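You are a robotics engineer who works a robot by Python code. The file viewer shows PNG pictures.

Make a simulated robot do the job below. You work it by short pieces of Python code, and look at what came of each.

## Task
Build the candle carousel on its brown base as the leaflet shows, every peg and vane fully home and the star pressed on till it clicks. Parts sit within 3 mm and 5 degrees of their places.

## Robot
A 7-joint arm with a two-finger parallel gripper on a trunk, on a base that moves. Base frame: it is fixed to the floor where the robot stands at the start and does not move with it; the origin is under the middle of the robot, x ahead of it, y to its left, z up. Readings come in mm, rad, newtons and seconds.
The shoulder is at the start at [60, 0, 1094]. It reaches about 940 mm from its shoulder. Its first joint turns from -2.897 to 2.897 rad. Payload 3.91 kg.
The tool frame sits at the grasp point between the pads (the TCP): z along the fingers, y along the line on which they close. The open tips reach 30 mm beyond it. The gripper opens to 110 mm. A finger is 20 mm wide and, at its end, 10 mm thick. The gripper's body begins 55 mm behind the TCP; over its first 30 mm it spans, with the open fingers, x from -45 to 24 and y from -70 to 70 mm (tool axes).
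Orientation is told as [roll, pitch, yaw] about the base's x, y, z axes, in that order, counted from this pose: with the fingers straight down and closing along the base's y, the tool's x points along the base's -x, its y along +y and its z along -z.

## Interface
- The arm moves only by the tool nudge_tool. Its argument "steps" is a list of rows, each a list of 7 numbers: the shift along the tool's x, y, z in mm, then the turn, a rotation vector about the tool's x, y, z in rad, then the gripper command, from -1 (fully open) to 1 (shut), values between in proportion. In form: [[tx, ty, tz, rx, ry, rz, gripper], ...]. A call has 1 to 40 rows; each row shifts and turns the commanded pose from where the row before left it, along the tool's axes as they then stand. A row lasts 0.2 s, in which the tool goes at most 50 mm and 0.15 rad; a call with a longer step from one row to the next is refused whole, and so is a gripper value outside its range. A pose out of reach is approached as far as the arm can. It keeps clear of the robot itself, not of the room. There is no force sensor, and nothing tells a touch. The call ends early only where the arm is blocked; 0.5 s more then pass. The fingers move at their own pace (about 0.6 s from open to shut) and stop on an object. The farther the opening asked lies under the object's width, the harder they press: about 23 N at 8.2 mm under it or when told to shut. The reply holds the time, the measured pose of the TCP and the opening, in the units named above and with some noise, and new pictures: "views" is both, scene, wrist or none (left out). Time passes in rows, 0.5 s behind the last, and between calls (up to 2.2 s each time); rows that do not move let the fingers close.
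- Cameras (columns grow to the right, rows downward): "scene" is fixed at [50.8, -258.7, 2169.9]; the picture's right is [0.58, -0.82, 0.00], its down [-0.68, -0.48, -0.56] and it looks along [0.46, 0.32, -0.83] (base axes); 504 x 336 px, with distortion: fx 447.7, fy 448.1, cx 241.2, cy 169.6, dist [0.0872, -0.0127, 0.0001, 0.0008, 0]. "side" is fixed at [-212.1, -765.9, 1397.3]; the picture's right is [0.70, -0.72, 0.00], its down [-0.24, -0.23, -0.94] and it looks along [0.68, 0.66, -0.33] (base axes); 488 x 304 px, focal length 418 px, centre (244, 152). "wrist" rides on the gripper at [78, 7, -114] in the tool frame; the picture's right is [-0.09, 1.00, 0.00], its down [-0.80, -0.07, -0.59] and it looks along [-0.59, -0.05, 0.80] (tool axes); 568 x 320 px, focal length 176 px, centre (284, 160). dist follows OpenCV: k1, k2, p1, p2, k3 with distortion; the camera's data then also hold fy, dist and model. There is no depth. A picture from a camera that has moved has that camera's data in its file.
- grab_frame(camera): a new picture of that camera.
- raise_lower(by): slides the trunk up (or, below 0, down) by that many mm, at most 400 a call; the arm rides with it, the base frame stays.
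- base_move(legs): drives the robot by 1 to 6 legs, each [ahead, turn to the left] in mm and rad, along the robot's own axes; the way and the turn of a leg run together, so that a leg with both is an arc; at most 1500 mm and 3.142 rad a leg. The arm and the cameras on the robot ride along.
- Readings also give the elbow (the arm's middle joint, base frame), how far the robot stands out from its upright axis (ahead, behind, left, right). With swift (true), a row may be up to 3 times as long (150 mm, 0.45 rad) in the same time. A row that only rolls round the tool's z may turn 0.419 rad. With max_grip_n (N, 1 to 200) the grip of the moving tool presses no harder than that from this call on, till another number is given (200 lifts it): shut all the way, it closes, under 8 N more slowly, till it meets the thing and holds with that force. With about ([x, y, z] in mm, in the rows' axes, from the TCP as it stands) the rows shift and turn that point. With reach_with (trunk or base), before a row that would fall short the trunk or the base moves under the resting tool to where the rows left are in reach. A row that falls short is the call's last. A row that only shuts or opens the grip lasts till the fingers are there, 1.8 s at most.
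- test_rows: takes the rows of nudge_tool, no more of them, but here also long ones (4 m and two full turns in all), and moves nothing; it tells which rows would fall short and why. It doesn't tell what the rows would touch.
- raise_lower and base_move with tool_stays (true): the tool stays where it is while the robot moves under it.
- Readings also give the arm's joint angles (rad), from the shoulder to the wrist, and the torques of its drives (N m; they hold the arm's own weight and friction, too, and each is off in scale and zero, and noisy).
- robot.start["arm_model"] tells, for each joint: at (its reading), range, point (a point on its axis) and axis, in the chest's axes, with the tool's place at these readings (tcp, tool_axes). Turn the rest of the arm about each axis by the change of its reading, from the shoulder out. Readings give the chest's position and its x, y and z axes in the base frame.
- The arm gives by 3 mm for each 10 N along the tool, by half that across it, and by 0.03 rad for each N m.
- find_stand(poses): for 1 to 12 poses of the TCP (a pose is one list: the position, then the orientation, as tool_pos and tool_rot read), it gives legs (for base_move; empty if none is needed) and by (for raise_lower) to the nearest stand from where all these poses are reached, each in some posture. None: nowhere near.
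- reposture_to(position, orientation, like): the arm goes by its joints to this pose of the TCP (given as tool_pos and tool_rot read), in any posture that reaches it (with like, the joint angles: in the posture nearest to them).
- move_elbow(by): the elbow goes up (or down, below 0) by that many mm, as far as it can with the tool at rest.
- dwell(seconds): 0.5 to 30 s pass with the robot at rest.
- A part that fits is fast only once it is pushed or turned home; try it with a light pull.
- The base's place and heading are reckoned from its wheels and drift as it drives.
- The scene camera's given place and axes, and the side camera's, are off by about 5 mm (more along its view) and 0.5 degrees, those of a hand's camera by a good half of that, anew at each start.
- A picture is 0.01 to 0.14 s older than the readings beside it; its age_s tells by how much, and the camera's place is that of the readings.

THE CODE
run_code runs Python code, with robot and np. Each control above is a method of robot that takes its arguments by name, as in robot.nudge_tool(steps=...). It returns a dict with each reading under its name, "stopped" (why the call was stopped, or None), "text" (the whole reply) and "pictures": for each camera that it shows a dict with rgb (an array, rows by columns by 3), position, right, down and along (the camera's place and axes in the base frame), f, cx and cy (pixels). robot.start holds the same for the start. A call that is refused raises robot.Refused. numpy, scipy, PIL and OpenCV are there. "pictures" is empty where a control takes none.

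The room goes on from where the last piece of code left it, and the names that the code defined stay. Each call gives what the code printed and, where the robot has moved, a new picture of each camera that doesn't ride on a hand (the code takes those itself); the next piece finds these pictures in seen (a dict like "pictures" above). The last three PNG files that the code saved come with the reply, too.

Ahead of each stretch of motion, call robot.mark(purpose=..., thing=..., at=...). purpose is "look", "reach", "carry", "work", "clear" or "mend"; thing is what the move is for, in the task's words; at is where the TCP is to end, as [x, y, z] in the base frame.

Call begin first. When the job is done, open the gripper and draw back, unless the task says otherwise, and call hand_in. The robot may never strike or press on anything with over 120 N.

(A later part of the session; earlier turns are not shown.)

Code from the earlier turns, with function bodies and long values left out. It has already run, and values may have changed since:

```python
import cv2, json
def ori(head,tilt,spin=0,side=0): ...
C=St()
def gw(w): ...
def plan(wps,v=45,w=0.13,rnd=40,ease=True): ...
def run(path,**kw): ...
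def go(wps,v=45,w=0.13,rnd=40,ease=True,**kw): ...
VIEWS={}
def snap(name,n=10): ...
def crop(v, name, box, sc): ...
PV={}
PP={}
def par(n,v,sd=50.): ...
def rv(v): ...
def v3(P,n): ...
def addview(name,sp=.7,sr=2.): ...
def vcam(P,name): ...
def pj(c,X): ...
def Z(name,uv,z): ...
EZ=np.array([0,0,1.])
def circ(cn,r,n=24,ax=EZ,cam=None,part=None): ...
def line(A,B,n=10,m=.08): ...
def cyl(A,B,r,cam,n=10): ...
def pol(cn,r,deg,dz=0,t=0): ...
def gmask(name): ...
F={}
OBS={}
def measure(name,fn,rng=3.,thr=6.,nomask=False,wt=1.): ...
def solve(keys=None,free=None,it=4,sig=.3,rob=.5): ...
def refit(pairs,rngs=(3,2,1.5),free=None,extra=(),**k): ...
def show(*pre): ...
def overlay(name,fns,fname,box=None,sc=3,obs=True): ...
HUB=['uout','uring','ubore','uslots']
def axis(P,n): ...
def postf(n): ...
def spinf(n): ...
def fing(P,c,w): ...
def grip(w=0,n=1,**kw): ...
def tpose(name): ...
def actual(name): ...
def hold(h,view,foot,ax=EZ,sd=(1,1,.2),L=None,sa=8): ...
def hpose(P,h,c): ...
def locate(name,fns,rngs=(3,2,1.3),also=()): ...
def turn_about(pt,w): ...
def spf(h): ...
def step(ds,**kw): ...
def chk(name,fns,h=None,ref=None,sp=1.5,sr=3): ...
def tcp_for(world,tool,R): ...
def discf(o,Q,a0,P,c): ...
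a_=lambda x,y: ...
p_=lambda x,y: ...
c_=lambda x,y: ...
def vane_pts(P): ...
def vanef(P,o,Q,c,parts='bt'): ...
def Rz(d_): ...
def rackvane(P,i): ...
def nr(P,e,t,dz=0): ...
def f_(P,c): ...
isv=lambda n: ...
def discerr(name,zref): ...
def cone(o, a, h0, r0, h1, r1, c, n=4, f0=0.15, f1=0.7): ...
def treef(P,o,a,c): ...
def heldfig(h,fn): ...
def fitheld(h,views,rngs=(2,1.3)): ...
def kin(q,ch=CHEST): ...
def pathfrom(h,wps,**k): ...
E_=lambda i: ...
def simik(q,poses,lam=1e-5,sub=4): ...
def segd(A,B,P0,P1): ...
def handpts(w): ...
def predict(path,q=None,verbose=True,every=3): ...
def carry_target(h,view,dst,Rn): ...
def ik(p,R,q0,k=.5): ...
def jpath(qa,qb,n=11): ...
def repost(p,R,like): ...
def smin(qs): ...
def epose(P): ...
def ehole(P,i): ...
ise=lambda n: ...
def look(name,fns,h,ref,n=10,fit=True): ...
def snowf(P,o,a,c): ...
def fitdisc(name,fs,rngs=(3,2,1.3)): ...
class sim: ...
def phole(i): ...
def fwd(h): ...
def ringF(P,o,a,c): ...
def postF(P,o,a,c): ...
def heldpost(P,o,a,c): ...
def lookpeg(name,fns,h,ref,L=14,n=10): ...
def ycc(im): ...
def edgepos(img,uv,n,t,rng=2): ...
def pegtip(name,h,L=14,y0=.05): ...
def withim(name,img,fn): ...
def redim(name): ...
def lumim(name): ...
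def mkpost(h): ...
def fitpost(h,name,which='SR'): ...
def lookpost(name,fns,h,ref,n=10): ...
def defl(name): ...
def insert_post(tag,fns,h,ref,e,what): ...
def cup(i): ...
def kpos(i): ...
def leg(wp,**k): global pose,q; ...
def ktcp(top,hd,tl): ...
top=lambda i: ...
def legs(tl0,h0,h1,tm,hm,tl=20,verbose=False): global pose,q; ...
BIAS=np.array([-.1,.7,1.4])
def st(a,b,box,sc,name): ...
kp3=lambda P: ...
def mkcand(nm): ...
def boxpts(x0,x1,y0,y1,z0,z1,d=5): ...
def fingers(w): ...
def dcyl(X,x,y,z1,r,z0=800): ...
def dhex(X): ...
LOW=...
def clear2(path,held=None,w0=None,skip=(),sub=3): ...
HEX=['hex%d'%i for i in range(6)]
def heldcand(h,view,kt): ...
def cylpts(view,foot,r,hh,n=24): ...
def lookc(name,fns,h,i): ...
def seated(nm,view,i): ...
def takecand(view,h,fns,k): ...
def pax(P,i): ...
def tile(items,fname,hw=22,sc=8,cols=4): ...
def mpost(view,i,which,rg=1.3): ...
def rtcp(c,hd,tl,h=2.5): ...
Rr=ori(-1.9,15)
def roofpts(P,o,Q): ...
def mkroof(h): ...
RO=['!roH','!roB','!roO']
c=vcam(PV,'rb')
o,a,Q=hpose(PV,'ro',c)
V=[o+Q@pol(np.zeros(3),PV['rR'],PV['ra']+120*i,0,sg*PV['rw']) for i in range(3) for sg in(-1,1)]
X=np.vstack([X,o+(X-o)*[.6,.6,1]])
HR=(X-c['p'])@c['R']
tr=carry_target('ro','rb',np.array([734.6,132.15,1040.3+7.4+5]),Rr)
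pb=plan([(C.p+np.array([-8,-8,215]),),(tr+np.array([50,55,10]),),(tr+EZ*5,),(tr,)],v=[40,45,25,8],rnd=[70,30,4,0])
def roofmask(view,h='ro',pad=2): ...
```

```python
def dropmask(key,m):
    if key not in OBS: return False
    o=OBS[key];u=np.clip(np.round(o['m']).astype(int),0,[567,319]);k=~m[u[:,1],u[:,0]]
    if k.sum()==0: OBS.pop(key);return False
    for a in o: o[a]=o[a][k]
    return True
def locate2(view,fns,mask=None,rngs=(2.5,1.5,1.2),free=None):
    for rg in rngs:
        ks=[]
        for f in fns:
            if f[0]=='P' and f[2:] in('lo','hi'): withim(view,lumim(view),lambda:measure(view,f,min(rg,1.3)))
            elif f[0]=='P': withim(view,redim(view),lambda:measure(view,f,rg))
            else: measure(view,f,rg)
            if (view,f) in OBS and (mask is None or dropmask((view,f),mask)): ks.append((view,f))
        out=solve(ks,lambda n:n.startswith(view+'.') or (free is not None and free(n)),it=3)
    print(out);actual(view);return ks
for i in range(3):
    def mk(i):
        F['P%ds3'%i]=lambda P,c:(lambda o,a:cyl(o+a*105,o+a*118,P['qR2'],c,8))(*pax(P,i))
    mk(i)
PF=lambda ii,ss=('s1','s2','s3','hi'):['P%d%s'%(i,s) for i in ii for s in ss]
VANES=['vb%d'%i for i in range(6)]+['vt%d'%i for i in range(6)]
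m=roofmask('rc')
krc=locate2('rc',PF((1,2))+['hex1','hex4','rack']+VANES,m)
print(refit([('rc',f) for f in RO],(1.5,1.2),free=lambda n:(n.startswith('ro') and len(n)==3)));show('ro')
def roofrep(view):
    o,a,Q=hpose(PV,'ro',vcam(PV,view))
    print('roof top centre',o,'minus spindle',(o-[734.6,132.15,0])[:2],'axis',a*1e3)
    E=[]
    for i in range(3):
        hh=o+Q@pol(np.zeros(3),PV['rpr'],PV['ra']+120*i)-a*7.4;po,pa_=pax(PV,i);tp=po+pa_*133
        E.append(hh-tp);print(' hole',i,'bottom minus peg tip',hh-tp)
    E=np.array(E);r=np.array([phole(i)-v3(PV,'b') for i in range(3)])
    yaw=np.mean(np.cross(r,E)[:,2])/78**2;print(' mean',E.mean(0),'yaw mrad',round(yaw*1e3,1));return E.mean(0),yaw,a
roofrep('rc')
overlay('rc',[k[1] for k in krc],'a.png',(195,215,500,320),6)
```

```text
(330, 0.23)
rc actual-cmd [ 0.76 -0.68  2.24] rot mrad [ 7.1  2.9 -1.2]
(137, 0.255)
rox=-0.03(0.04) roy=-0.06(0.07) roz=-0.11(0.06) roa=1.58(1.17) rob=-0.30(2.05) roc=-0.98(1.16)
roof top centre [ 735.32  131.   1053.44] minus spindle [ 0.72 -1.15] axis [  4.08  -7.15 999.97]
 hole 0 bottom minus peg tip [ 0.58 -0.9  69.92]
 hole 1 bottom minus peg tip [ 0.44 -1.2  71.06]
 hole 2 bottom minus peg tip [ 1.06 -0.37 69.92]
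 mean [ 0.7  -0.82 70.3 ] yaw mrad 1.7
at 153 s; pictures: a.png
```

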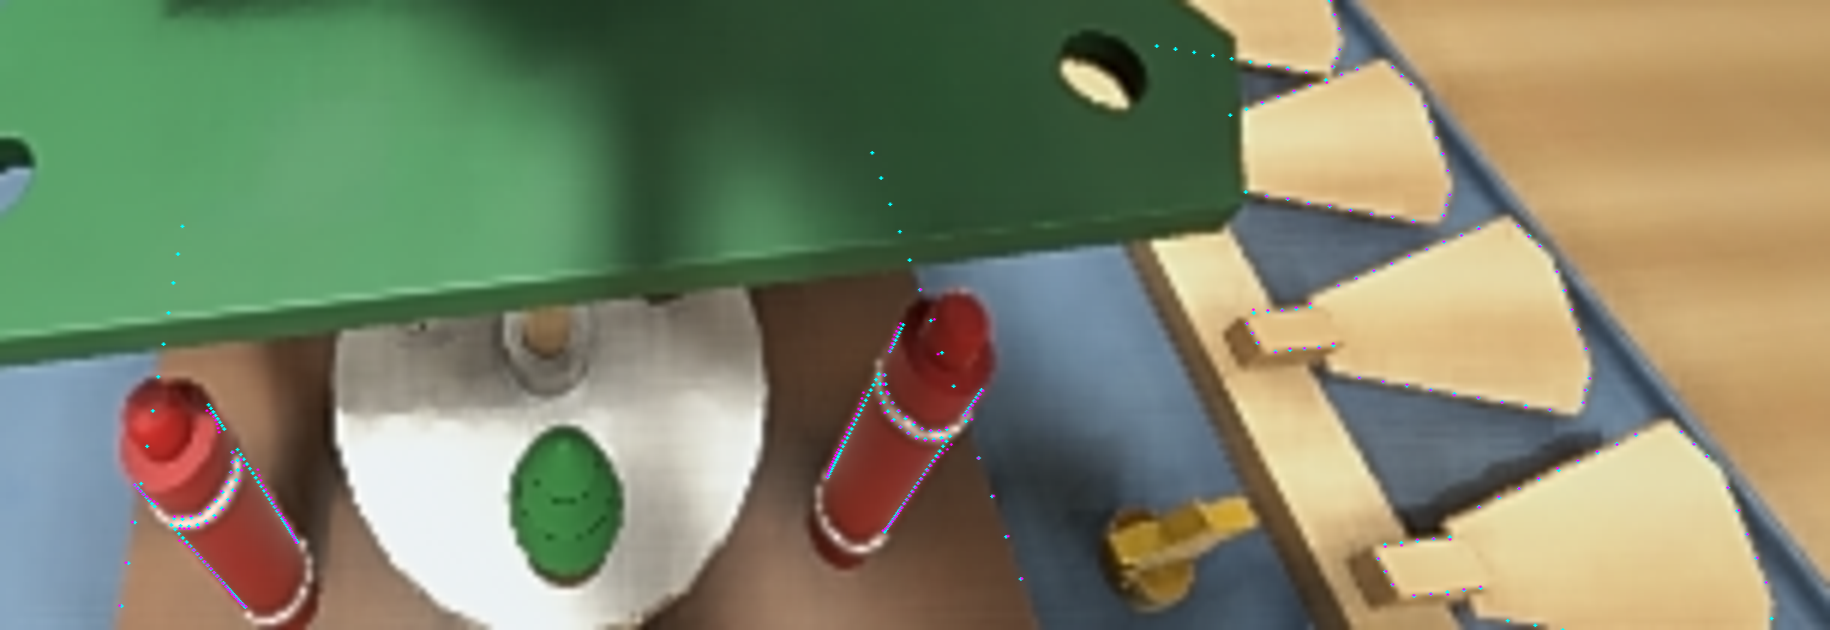

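```python
p0=C.p.copy()
go([(p0+np.array([-.6,.7,-4]),),(p0+np.array([-.6,.7,-34.5]),)],v=[6,11],rnd=0)
snap('rd',16);addview('rd',1.5,3)
krd=locate2('rd',PF((1,2))+['hex1','hex4','rack']+VANES,roofmask('rd'))
roofrep('rd')
overlay('rd',[k[1] for k in krd]+RO,'a.png',(150,140,500,320),5)
crop(VIEWS['rd'],'b.png',(260,155,310,205),16)
```

```text
t 154.1 cmd [ 730.14  132.25 1050.44] meas-cmd [2.46 0.25 1.46] fk-cmd [-0.07  0.38  0.56] drot(mrad) [ 1.  2. -2.] w 25.1 stop None
   q [-0.089, 0.353, 0.25, 1.901, -0.279, 0.668, 0.546] tau [-0.17, -16.36, 0.01, -7.76, -0.02, -0.46, 0.07] chest [176.3, -0.0, 1093.0]
(363, 0.184)
rd actual-cmd [1.16 0.06 2.28] rot mrad [ 5.   2.9 -1. ]
roof top centre [ 735.13  132.36 1018.98] minus spindle [0.53 0.21] axis [  4.09  -5.06 999.98]
 hole 0 bottom minus peg tip [ 0.39  0.46 35.46]
 hole 1 bottom minus peg tip [ 0.23  0.14 36.45]
 hole 2 bottom minus peg tip [ 0.88  0.98 35.59]
 mean [ 0.5   0.53 35.83] yaw mrad 1.8
at 154 s; pictures: scene, side, a.png, b.png
```

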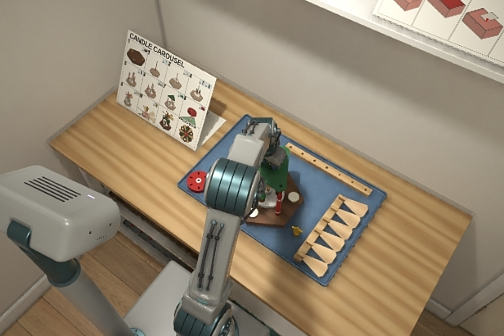

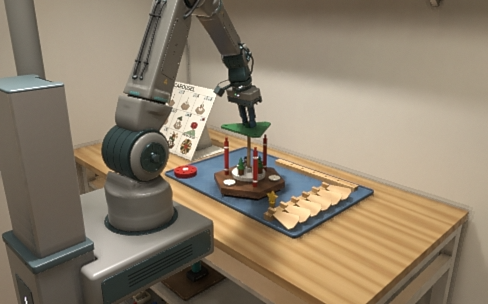

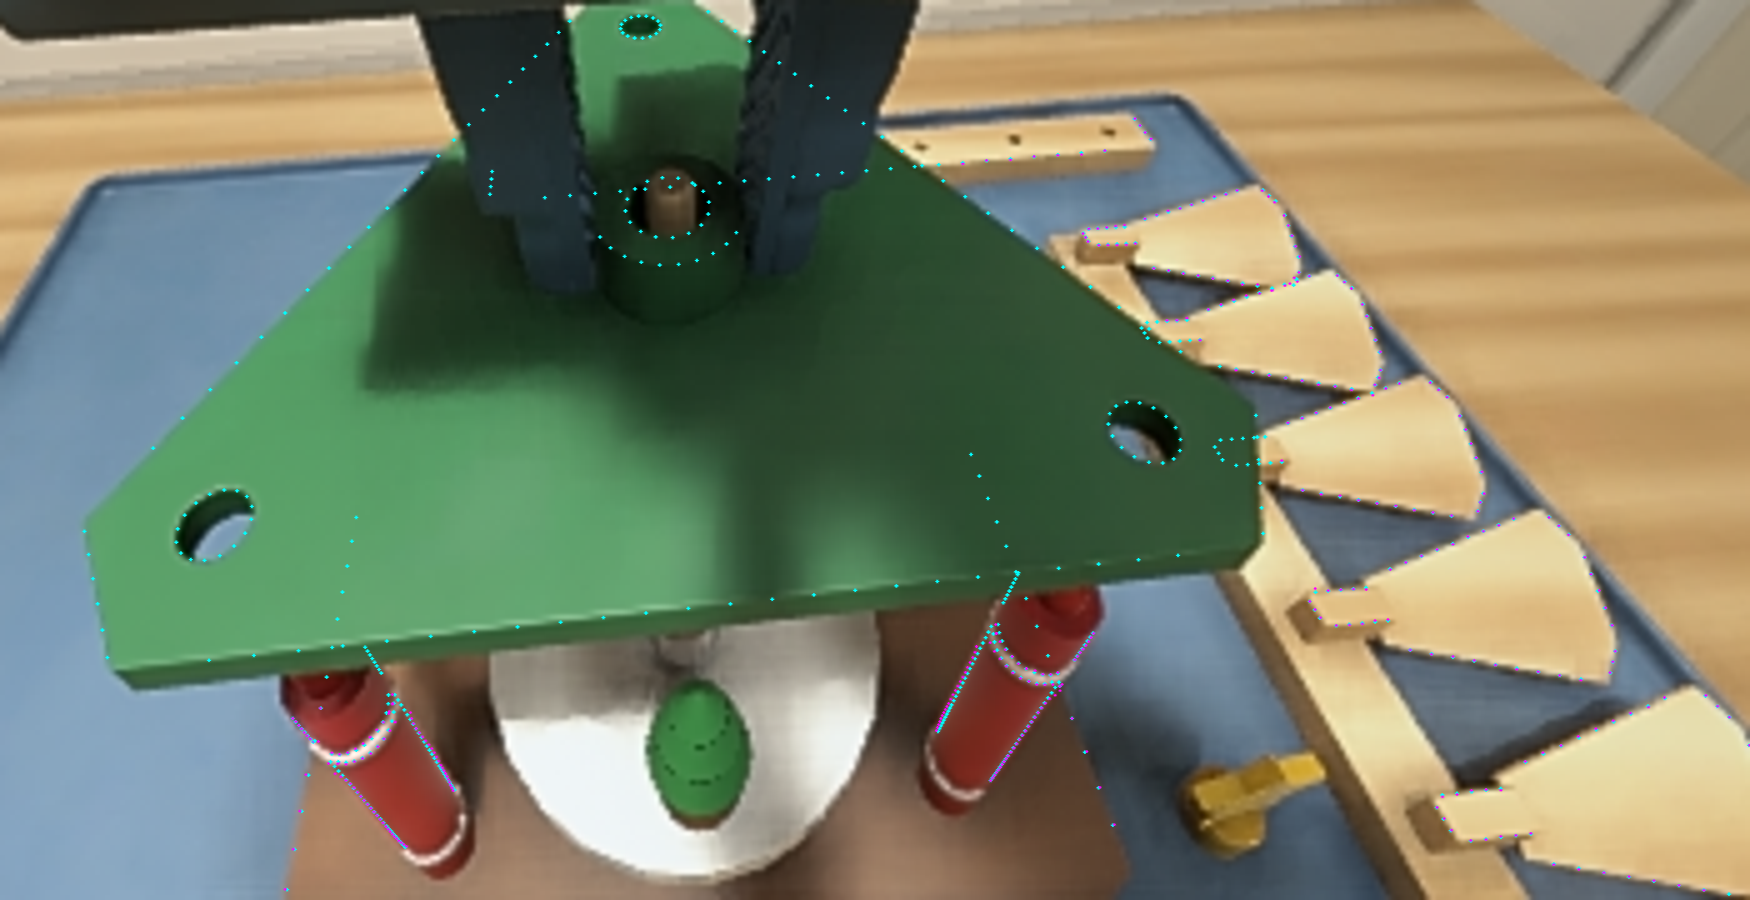

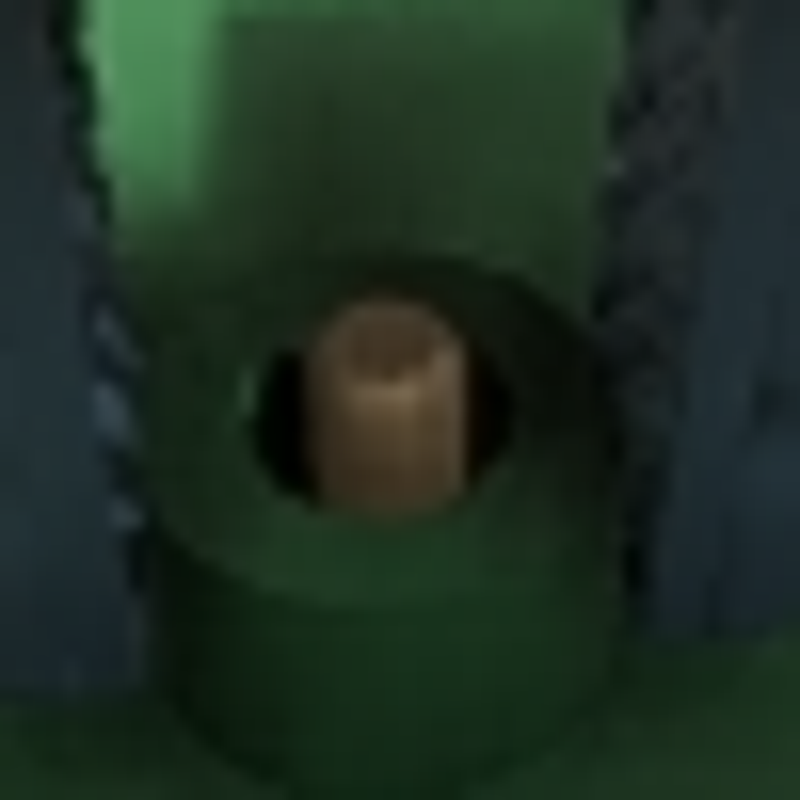

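```python
step([(-.45,-.35,-1.5),(-.5,-.35,-4.5),(-.5,-.35,-8)])
snap('re',10);addview('re',1.5,3)
kre=locate2('re',PF((1,2),('s1','s2','hi'))+['hex1','hex4','rack']+VANES,roofmask('re'))
e,yaw,a=roofrep('re')
```

```text
t 155.1 cmd [ 729.64  131.9  1042.44] meas-cmd [0.06 0.1  0.96] fk-cmd [ 0.88 -0.74  1.24] drot(mrad) [ 1.  2. -2.] w 25.1 stop None
   q [-0.059, 0.367, 0.286, 1.913, -0.312, 0.649, 0.578] tau [-0.56, -17.0, 0.24, -7.65, -0.01, -0.32, 0.11] chest [177.2, -1.1, 1094.2]
(356, 0.194)
re actual-cmd [0.84 0.02 2.3 ] rot mrad [ 5.8  2.5 -1.4]
roof top centre [ 734.33  132.   1011.  ] minus spindle [-0.27 -0.15] axis [  3.66  -5.8  999.98]
 hole 0 bottom minus peg tip [-0.41  0.07 27.51]
 hole 1 bottom minus peg tip [-0.54 -0.2  28.51]
 hole 2 bottom minus peg tip [ 0.06  0.63 27.55]
 mean [-0.3   0.16 27.86] yaw mrad 1.4
at 155 s; pictures: scene, side
```

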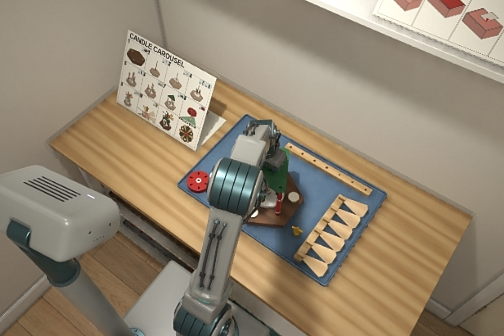

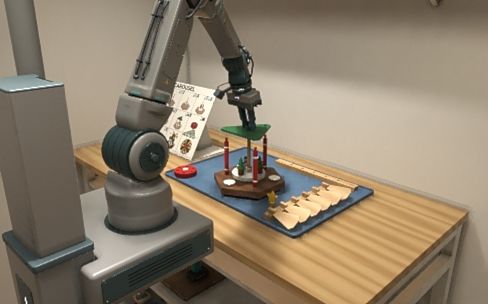

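```python
p0=C.p.copy()
go([(p0+np.array([.2,-.1,-25.5]),)],v=10)
snap('rf',16);addview('rf',1.5,3)
krf=locate2('rf',PF((1,2),('s1','s2','hi'))+['hex1','hex2','hex3','hex4','rack']+VANES,roofmask('rf'))
print(refit([('rf',f) for f in RO if f!='!roB'],(1.5,1.2),free=lambda n:(n.startswith('ro') and len(n)==3)));show('ro')
e,yaw,a=roofrep('rf')
overlay('rf',[k[1] for k in krf]+RO,'a.png',(150,140,500,320),5)
for i in(1,2,0): F['P%dtip'%i]=(lambda i:lambda P,c:(lambda o,a:circ(o+a*133.3,4.2,20))(*pax(P,i)))(i)
tile([('rf',phole(i)+EZ*140,['P%dtip'%i]) for i in(1,2,0)],'b.png',14,18)
```

```text
t 156.1 cmd [ 729.84  131.8  1016.94] meas-cmd [ 0.76 -0.5  -0.74] fk-cmd [ 0.92 -0.93  0.44] drot(mrad) [ 1.  2. -2.] w 25.1 stop None
   q [-0.08, 0.407, 0.262, 1.939, -0.344, 0.586, 0.609] tau [-0.45, -17.57, 0.32, -7.47, -0.05, -0.4, 0.07] chest [177.4, -1.2, 1094.2]
(318, 0.201)
rf actual-cmd [0.44 0.71 0.94] rot mrad [ 3.   3.  -1.3]
(108, 0.175)
rox=-0.02(0.04) roy=-0.04(0.09) roz=-0.17(0.07) roa=3.04(1.38) rob=1.81(2.77) roc=-1.62(1.46)
roof top centre [734.1  132.52 984.09] minus spindle [-0.5   0.37] axis [  5.65  -0.91 999.98]
 hole 0 bottom minus peg tip [-0.65  0.51  0.45]
 hole 1 bottom minus peg tip [-0.74  0.3   1.33]
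 hole 2 bottom minus peg tip [-0.21  1.14  1.04]
 mean [-0.53  0.65  0.94] yaw mrad 0.9
at 156 s; pictures: scene, side, a.png, b.png
```

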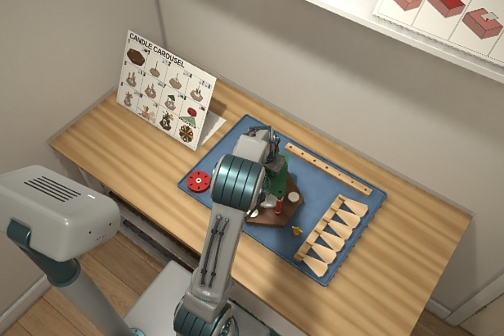

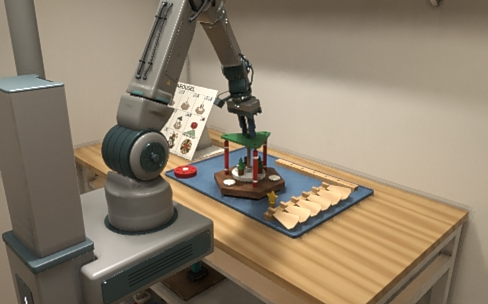

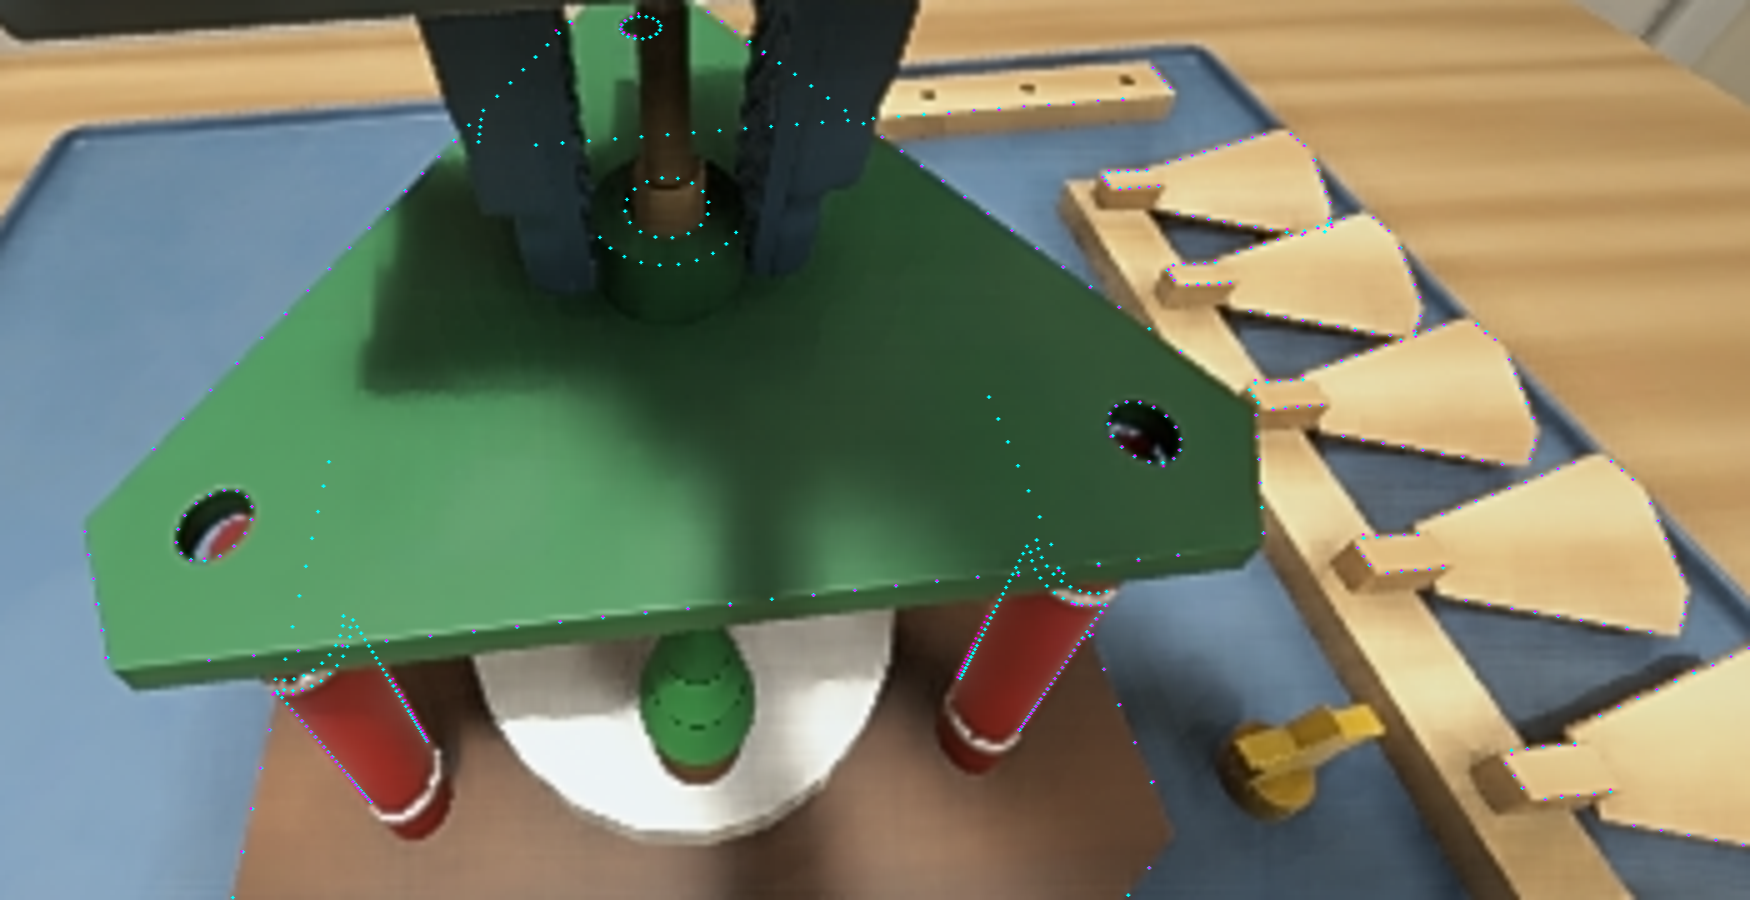

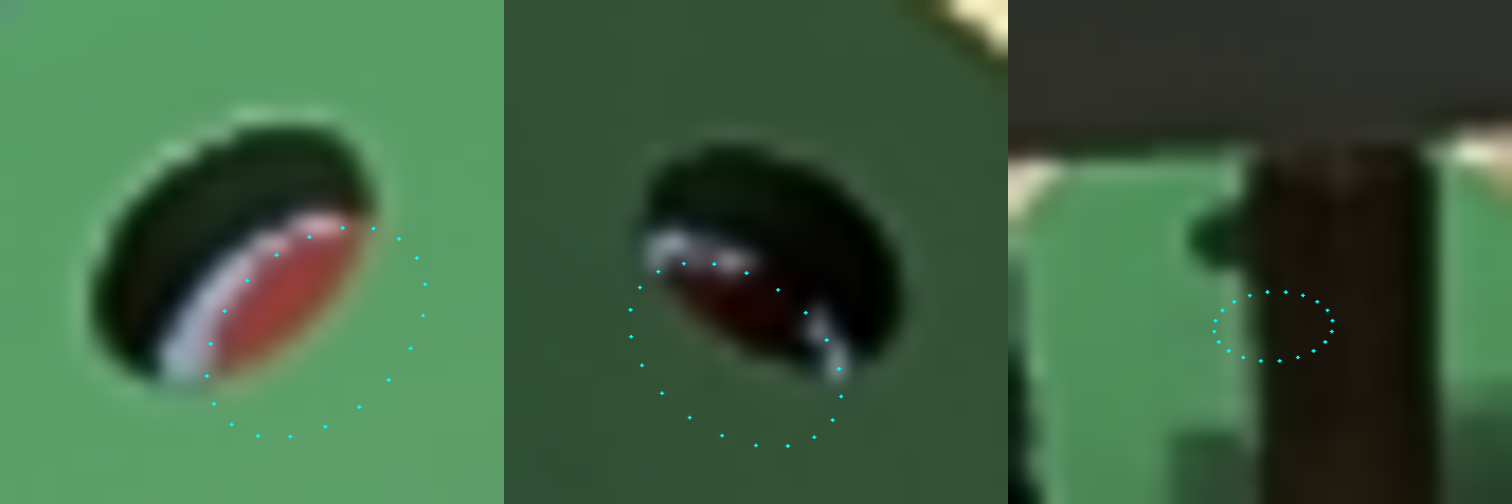

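```python
step([(.5,-.65,0),(.5,-.65,-2),(.5,-.65,-4.8)])
snap('rg',12);addview('rg',1.5,3)
krg=locate2('rg',PF((1,2),('s1','s2'))+['hex1','hex2','hex3','hex4','rack']+VANES,roofmask('rg'))
print(refit([('rg',f) for f in RO if f!='!roB'],(1.5,1.2),free=lambda n:(n.startswith('ro') and len(n)==3)));show('ro')
e,yaw,a=roofrep('rg')
tile([('rg',phole(i)+EZ*138,['P%dtip'%i]) for i in(1,2,0)],'b.png',14,18)
```

```text
t 157.0 cmd [ 730.34  131.15 1012.14] meas-cmd [ 0.06 -0.95  1.66] fk-cmd [ 0.81 -0.86  1.32] drot(mrad) [ 1.  2. -2.] w 25.1 stop None
   q [-0.082, 0.414, 0.258, 1.941, -0.347, 0.578, 0.611] tau [-0.25, -17.33, 0.32, -7.0, -0.05, -0.44, 0.08] chest [177.4, -1.2, 1094.2]
(307, 0.191)
rg actual-cmd [0.8  0.61 1.38] rot mrad [ 2.6  2.1 -1.5]
(110, 0.16)
rox=-0.03(0.04) roy=-0.06(0.09) roz=-0.19(0.06) roa=3.98(1.44) rob=0.94(2.67) roc=-0.79(1.42)
roof top centre [734.99 131.73 979.71] minus spindle [ 0.39 -0.42] axis [  5.72  -1.38 999.98]
 hole 0 bottom minus peg tip [ 0.24 -0.23 -3.93]
 hole 1 bottom minus peg tip [ 0.11 -0.5  -3.02]
 hole 2 bottom minus peg tip [ 0.71  0.33 -3.37]
 mean [ 0.35 -0.14 -3.44] yaw mrad 1.5
at 157 s; pictures: scene, side, b.png
```

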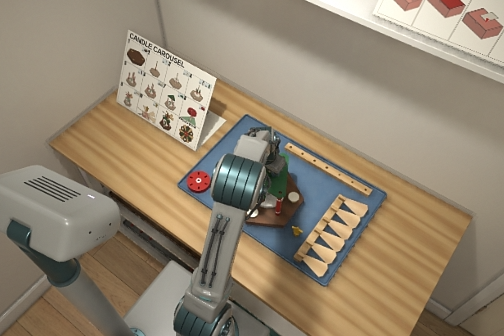

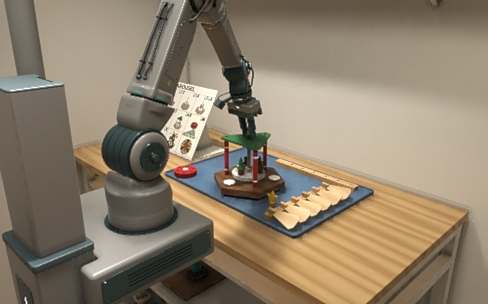

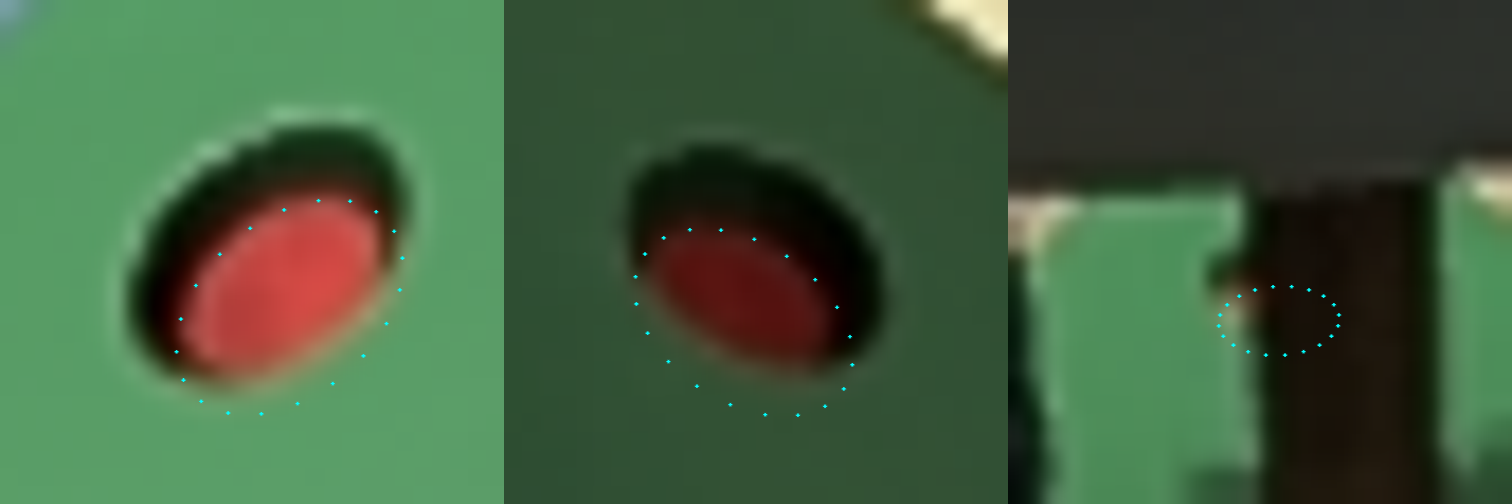

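```python
robot.mark(purpose='work',thing='press the roof home on the posts',at=[float(x) for x in C.p-EZ*13.5])
step([(-.2,.1,-3),(-.2,.1,-7),(-.2,.1,-10.5),(-.2,.1,-13.5)])
snap('rh',12);addview('rh',1.5,3)
krg=locate2('rh',PF((1,2),('s1','s2'))+['hex1','hex2','hex3','hex4','rack']+VANES,roofmask('rh'))
print(refit([('rh',f) for f in RO if f=='!roO'],(1.5,1.2),free=lambda n:(n.startswith('ro') and len(n)==3)));show('ro')
e,yaw,a=roofrep('rh')
crop(VIEWS['rh'],'a.png',(150,130,450,320),6)
```

```text
t 158.0 cmd [730.14 131.25 998.64] meas-cmd [-0.24 -0.25  4.86] fk-cmd [-0.17 -0.24  4.7 ] drot(mrad) [ 5. -2.  0.] w 25.1 stop None
   q [-0.094, 0.429, 0.246, 1.953, -0.361, 0.548, 0.628] tau [-0.8, -11.63, -0.11, -3.39, 0.2, 0.07, 0.08] chest [176.7, -1.4, 1094.4]
(298, 0.161)
rh actual-cmd [0.13 1.26 5.45] rot mrad [ 2.7 -0.9 -2. ]
(70, 0.132)
rox=-0.09(0.05) roy=0.13(0.16) roz=-0.22(0.07) roa=7.84(1.63) rob=6.55(4.15) roc=-4.56(2.11)
roof top centre [734.17 132.69 970.26] minus spindle [-0.43  0.54] axis [  6.54   4.09 999.97]
 hole 0 bottom minus peg tip [ -0.6    0.35 -13.43]
 hole 1 bottom minus peg tip [ -0.43   0.56 -12.81]
 hole 2 bottom minus peg tip [ -0.4    1.42 -12.42]
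 mean [ -0.48   0.78 -12.88] yaw mrad -2.7
at 158 s; pictures: scene, side, a.png
```

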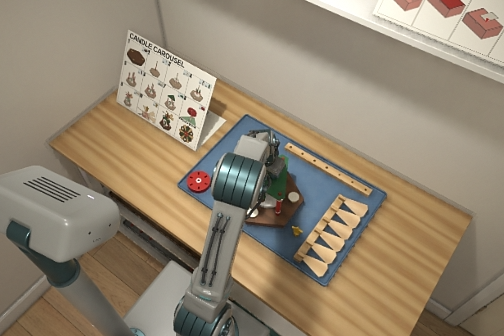

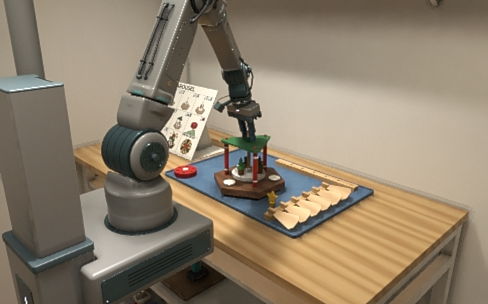

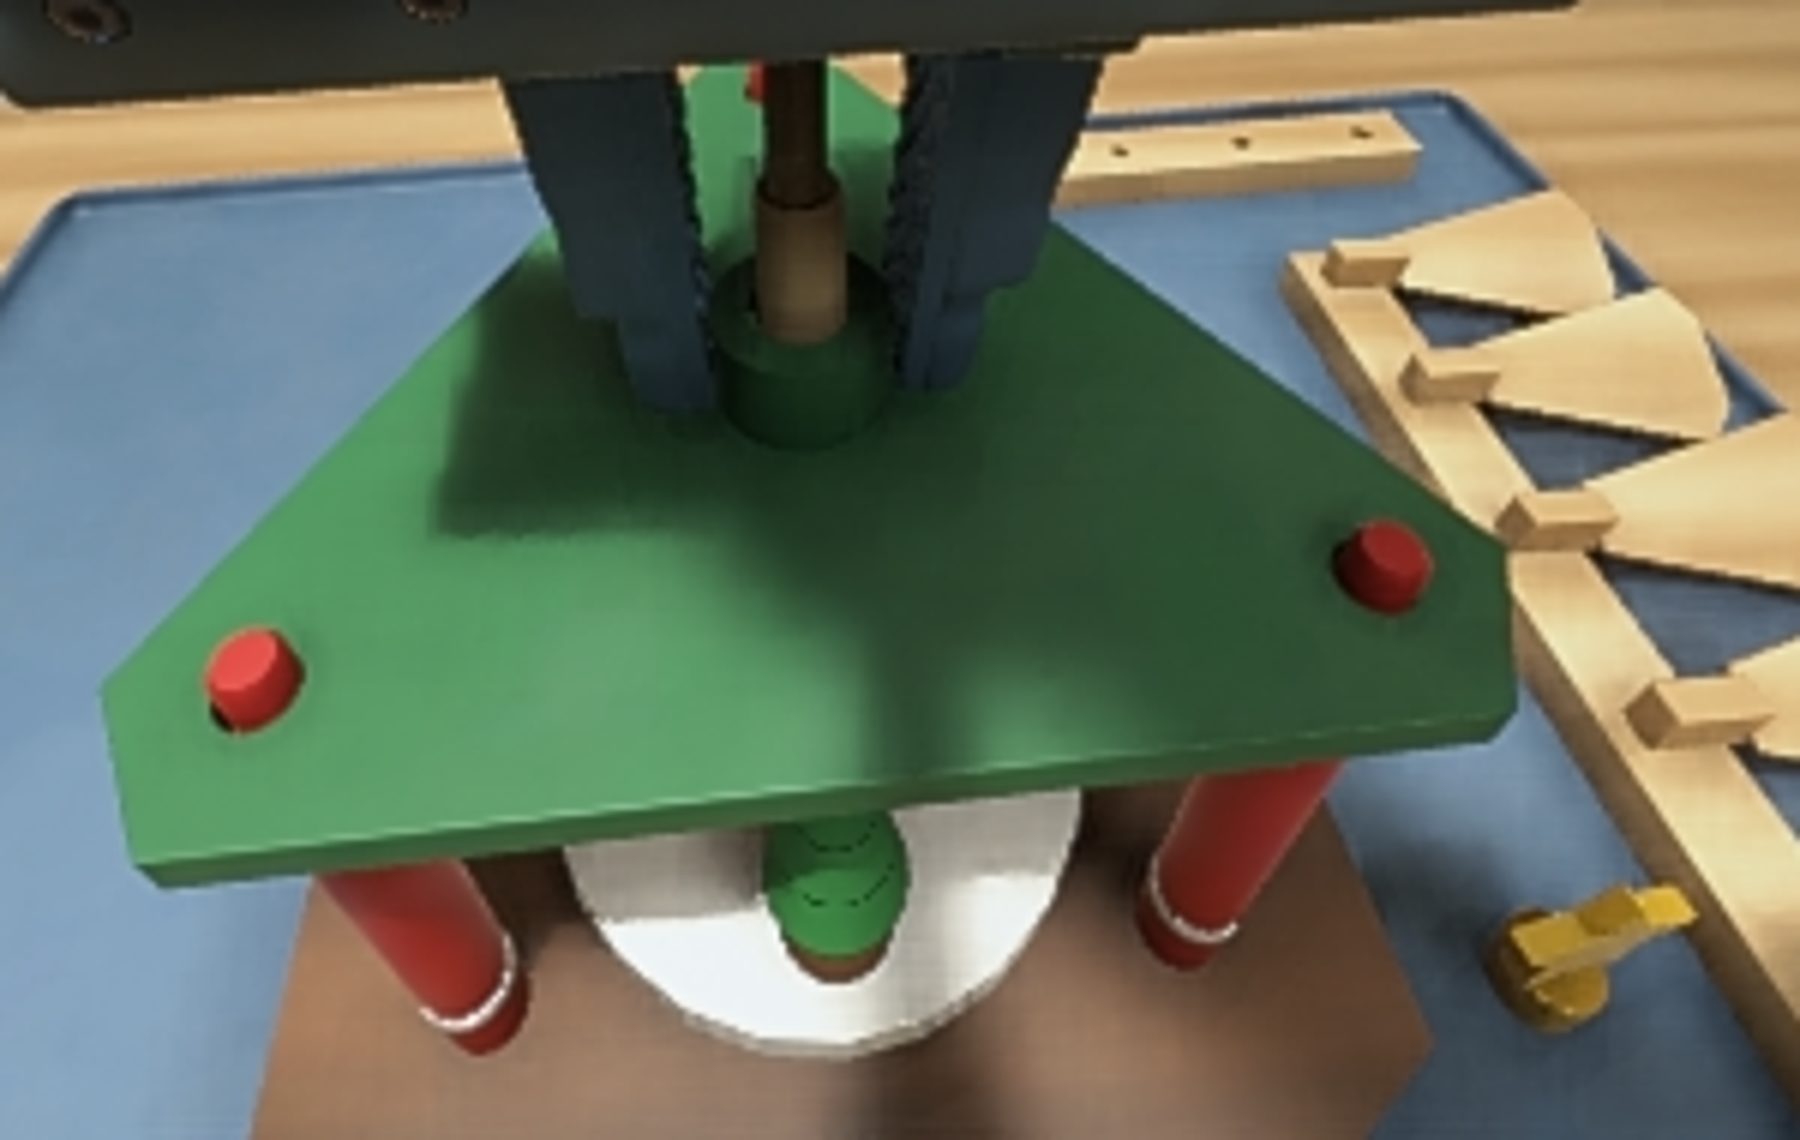

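```python
for uv in[(160,860),(300,610),(440,440),(600,765),(1100,655)]:
    print(uv,Z('k0a',(uv[0]/3-.5,uv[1]/3-.5),807.2).round(1),Z('k0a',(uv[0]/3-.5,uv[1]/3-.5),812).round(1))
overlay('k0a',HUB,'a.png',(85,150,240,270),10,obs=False)
overlay('k0b',HUB,'b.png',(215,255,400,320),9,obs=False)
```

```text
(160, 860) [608.3 434.3 807.2] [605.6 429.2 812. ]
(300, 610) [677.4 443.4 807.2] [672.1 438.  812. ]
(440, 440) [773.3 436.6 807.2] [764.3 431.5 812. ]
(600, 765) [606.2 346.8 807.2] [603.6 345.  812. ]
(1100, 655) [603.7 217.2 807.2] [601.2 220.3 812. ]
at 158 s; pictures: a.png, b.png
```

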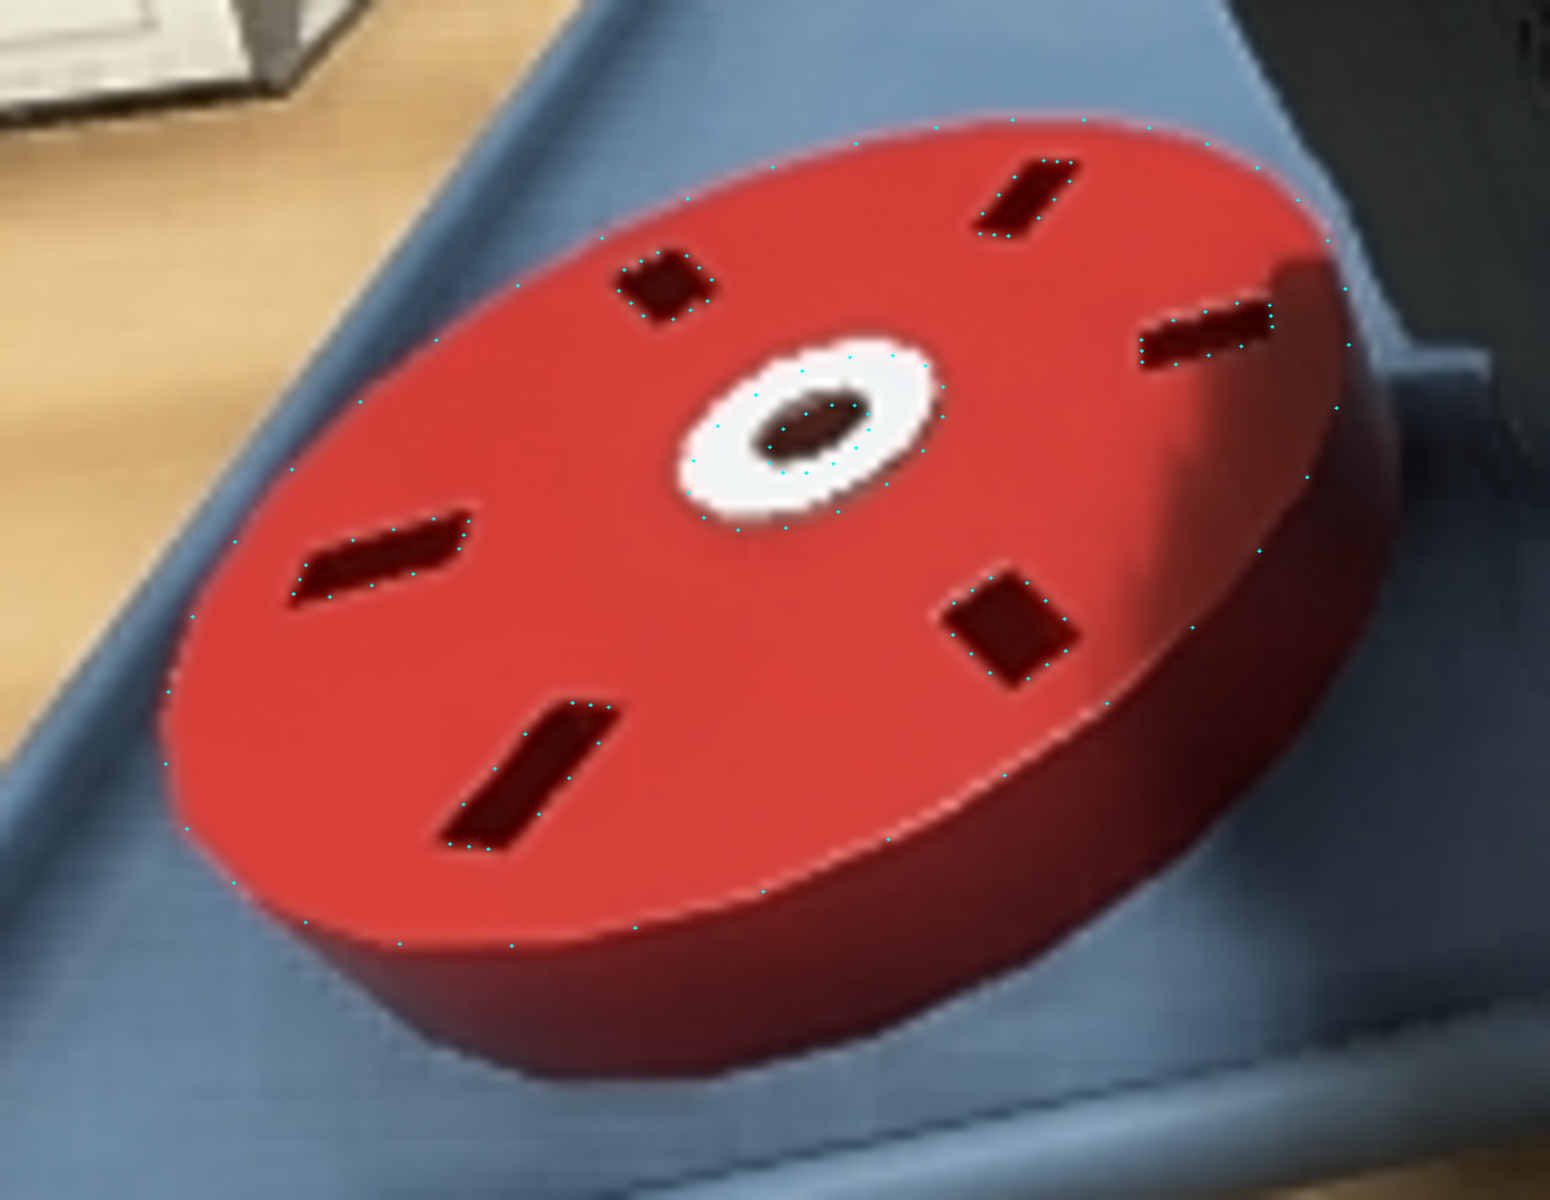

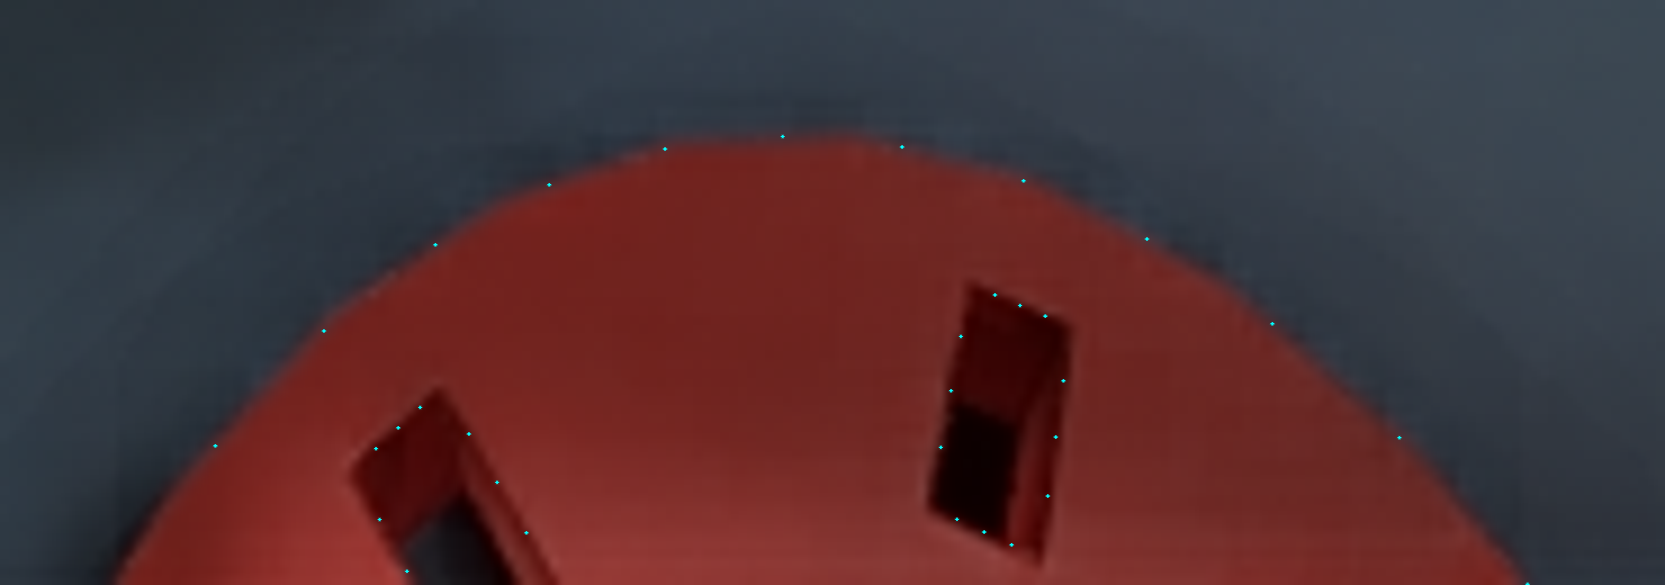

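```python
uc=v3(PV,'u')
for uv in[(330,320),(500,205),(670,143),(855,133),(1040,188),(1230,285)]:
    X=Z('k0b',(215+uv[0]/9-.5,255+uv[1]/9-.5),uc[2])-uc;print(np.hypot(*X[:2]).round(1),np.degrees(np.arctan2(X[1],X[0])).round(1))
def dtri(X):
    d=X[:,:2]-[734.4,132.2];a=np.radians(-1.88+60+120*np.arange(3));b=a-np.pi/3
    dr=np.maximum((d@np.array([np.cos(a),np.sin(a)])).max(1)-56.6,(d@np.array([np.cos(b),np.sin(b)])).max(1)-93.2);dz=np.maximum(X[:,2]-970.3,962-X[:,2])
    return np.where((dr<0)&(dz<0),np.maximum(dr,dz),np.hypot(np.maximum(dr,0),np.maximum(dz,0))).min()
_dhex=dhex
def dhex(X): return min(_dhex(X),dtri(X))
LOW['roof']=(734.4,132.2,986.2,12.8)
Rh=ori(1.2,0);th=np.array([uc[0],uc[1],814+30.])-BIAS
with sim(C.p+EZ*3,C.R):
    pa=plan([(C.p+np.array([-22,0,18]),None,44),(C.p+np.array([-60,40,30]),None,70),((652,330,965),ori(1,4),100),(th+EZ*40,Rh),(th,)],v=[18,35,45,45,16],rnd=[10,30,50,25,0])
    qs=predict(pa);clear2(pa,skip=('hub',));print(th,smin(qs))
```

```text
42.2 -20.6
42.1 -35.5
42.2 -50.2
42.3 -65.7
41.8 -81.0
42.1 -96.1
rows 13 end q [-0.53  0.91  0.29  1.62 -0.37  0.67  0.98] elbow [ 510.  172. 1300.] 
 margin [2.34 1.15 2.24 0.51 2.49 1.25 2.02] max step [0.07 0.1  0.02 0.09 0.01 0.05 0.09] 
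 clear(arm,hand) {'spindle': (115, 24), 'tree1': (202, 129), 'snow': (204, 136), 'tree2': (225, 138), 'P0': (205, 107), 'P2': (175, 77), 'P1': (125, 63)}
clear {'fing/base': np.float64(1.4), 'fing/mat': np.float64(5.4), 'fing/roof': np.float64(7.9), 'fing/P1': np.float64(14.1), 'fing/spindle': np.float64(14.7), 'body/spindle': np.float64(18.7), 'fing/P2': np.float64(23.9)}
[652.85 371.48 842.6 ] 0.18039791827926266
at 158 s; pictures: none, as the robot has not moved
```

```python
robot.mark(purpose='clear',thing='green roof',at=[float(x) for x in C.p+np.array([-60,40,33])])
p0=C.p.copy()
run([(p0+EZ*3.2,C.R,gw(44)),(p0+EZ*3.8,C.R,gw(44))])
snap('ri',12);addview('ri',1.5,3)
kri=locate2('ri',PF((1,2),('s1','s2'))+['hex1','hex2','hex3','hex4','rack']+VANES,roofmask('ri',pad=3))
for k_,v_ in zip('xyza',(734.4,132.3,970.2,-1.9)): par('R'+k_,v_,2)
par('Rp',0,5);par('Rq',0,5)
def Rpose(P): return v3(P,'R'),rv(np.array([-P['Rq'],P['Rp'],0])*1e-3)
def RV(P):
    o,Q=Rpose(P);return [o+Q@pol(np.zeros(3),P['rR'],P['Ra']+120*i,0,sg*P['rw']) for i in range(3) for sg in(-1,1)]
for j in range(6): F['Re%d'%j]=(lambda j:lambda P,c:(lambda V:line(V[j],V[(j+1)%6],24 if j%2 else 6))(RV(P)))(j)
F['Rboss']=lambda P,c:circ(v3(P,'R')+EZ*P['rbh'],P['rbr'],12,EZ,c,(-75,75))
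RE=['Re%d'%j for j in range(6)]
print(refit([('ri',f) for f in RE+['Rboss']],(2,1.3),free=lambda n:n in('Rx','Ry','Rz','Ra','Rp','Rq')));show('R')
overlay('ri',RE+['Rboss'],'a.png',(150,130,450,320),6)
```

```text
t 158.7 cmd [ 730.14  131.25 1002.44] meas-cmd [-0.94 -0.55  2.66] fk-cmd [ 0.54 -0.88  1.65] drot(mrad) [-2.  4. -3.] w 44.3 stop None
   q [-0.096, 0.429, 0.244, 1.948, -0.361, 0.559, 0.627] tau [0.08, -17.59, 0.57, -6.61, 0.07, -0.29, -0.01] chest [177.2, -1.3, 1094.1]
(290, 0.171)
ri actual-cmd [0.35 0.6  1.45] rot mrad [-1.4  3.9 -1.7]
(69, 0.113)
R.px=0.05(0.32) R.rx=-0.58(0.77) R.py=-0.37(0.25) R.ry=-0.67(1.06) R.pz=0.90(0.29) R.rz=-0.60(0.66) Rx=734.37(0.05) Ry=132.50(0.12) Rz=970.44(0.08) Ra=-1.95(0.10) Rp=3.63(1.62) Rq=0.06(2.96)
at 159 s; pictures: scene, side, a.png
```

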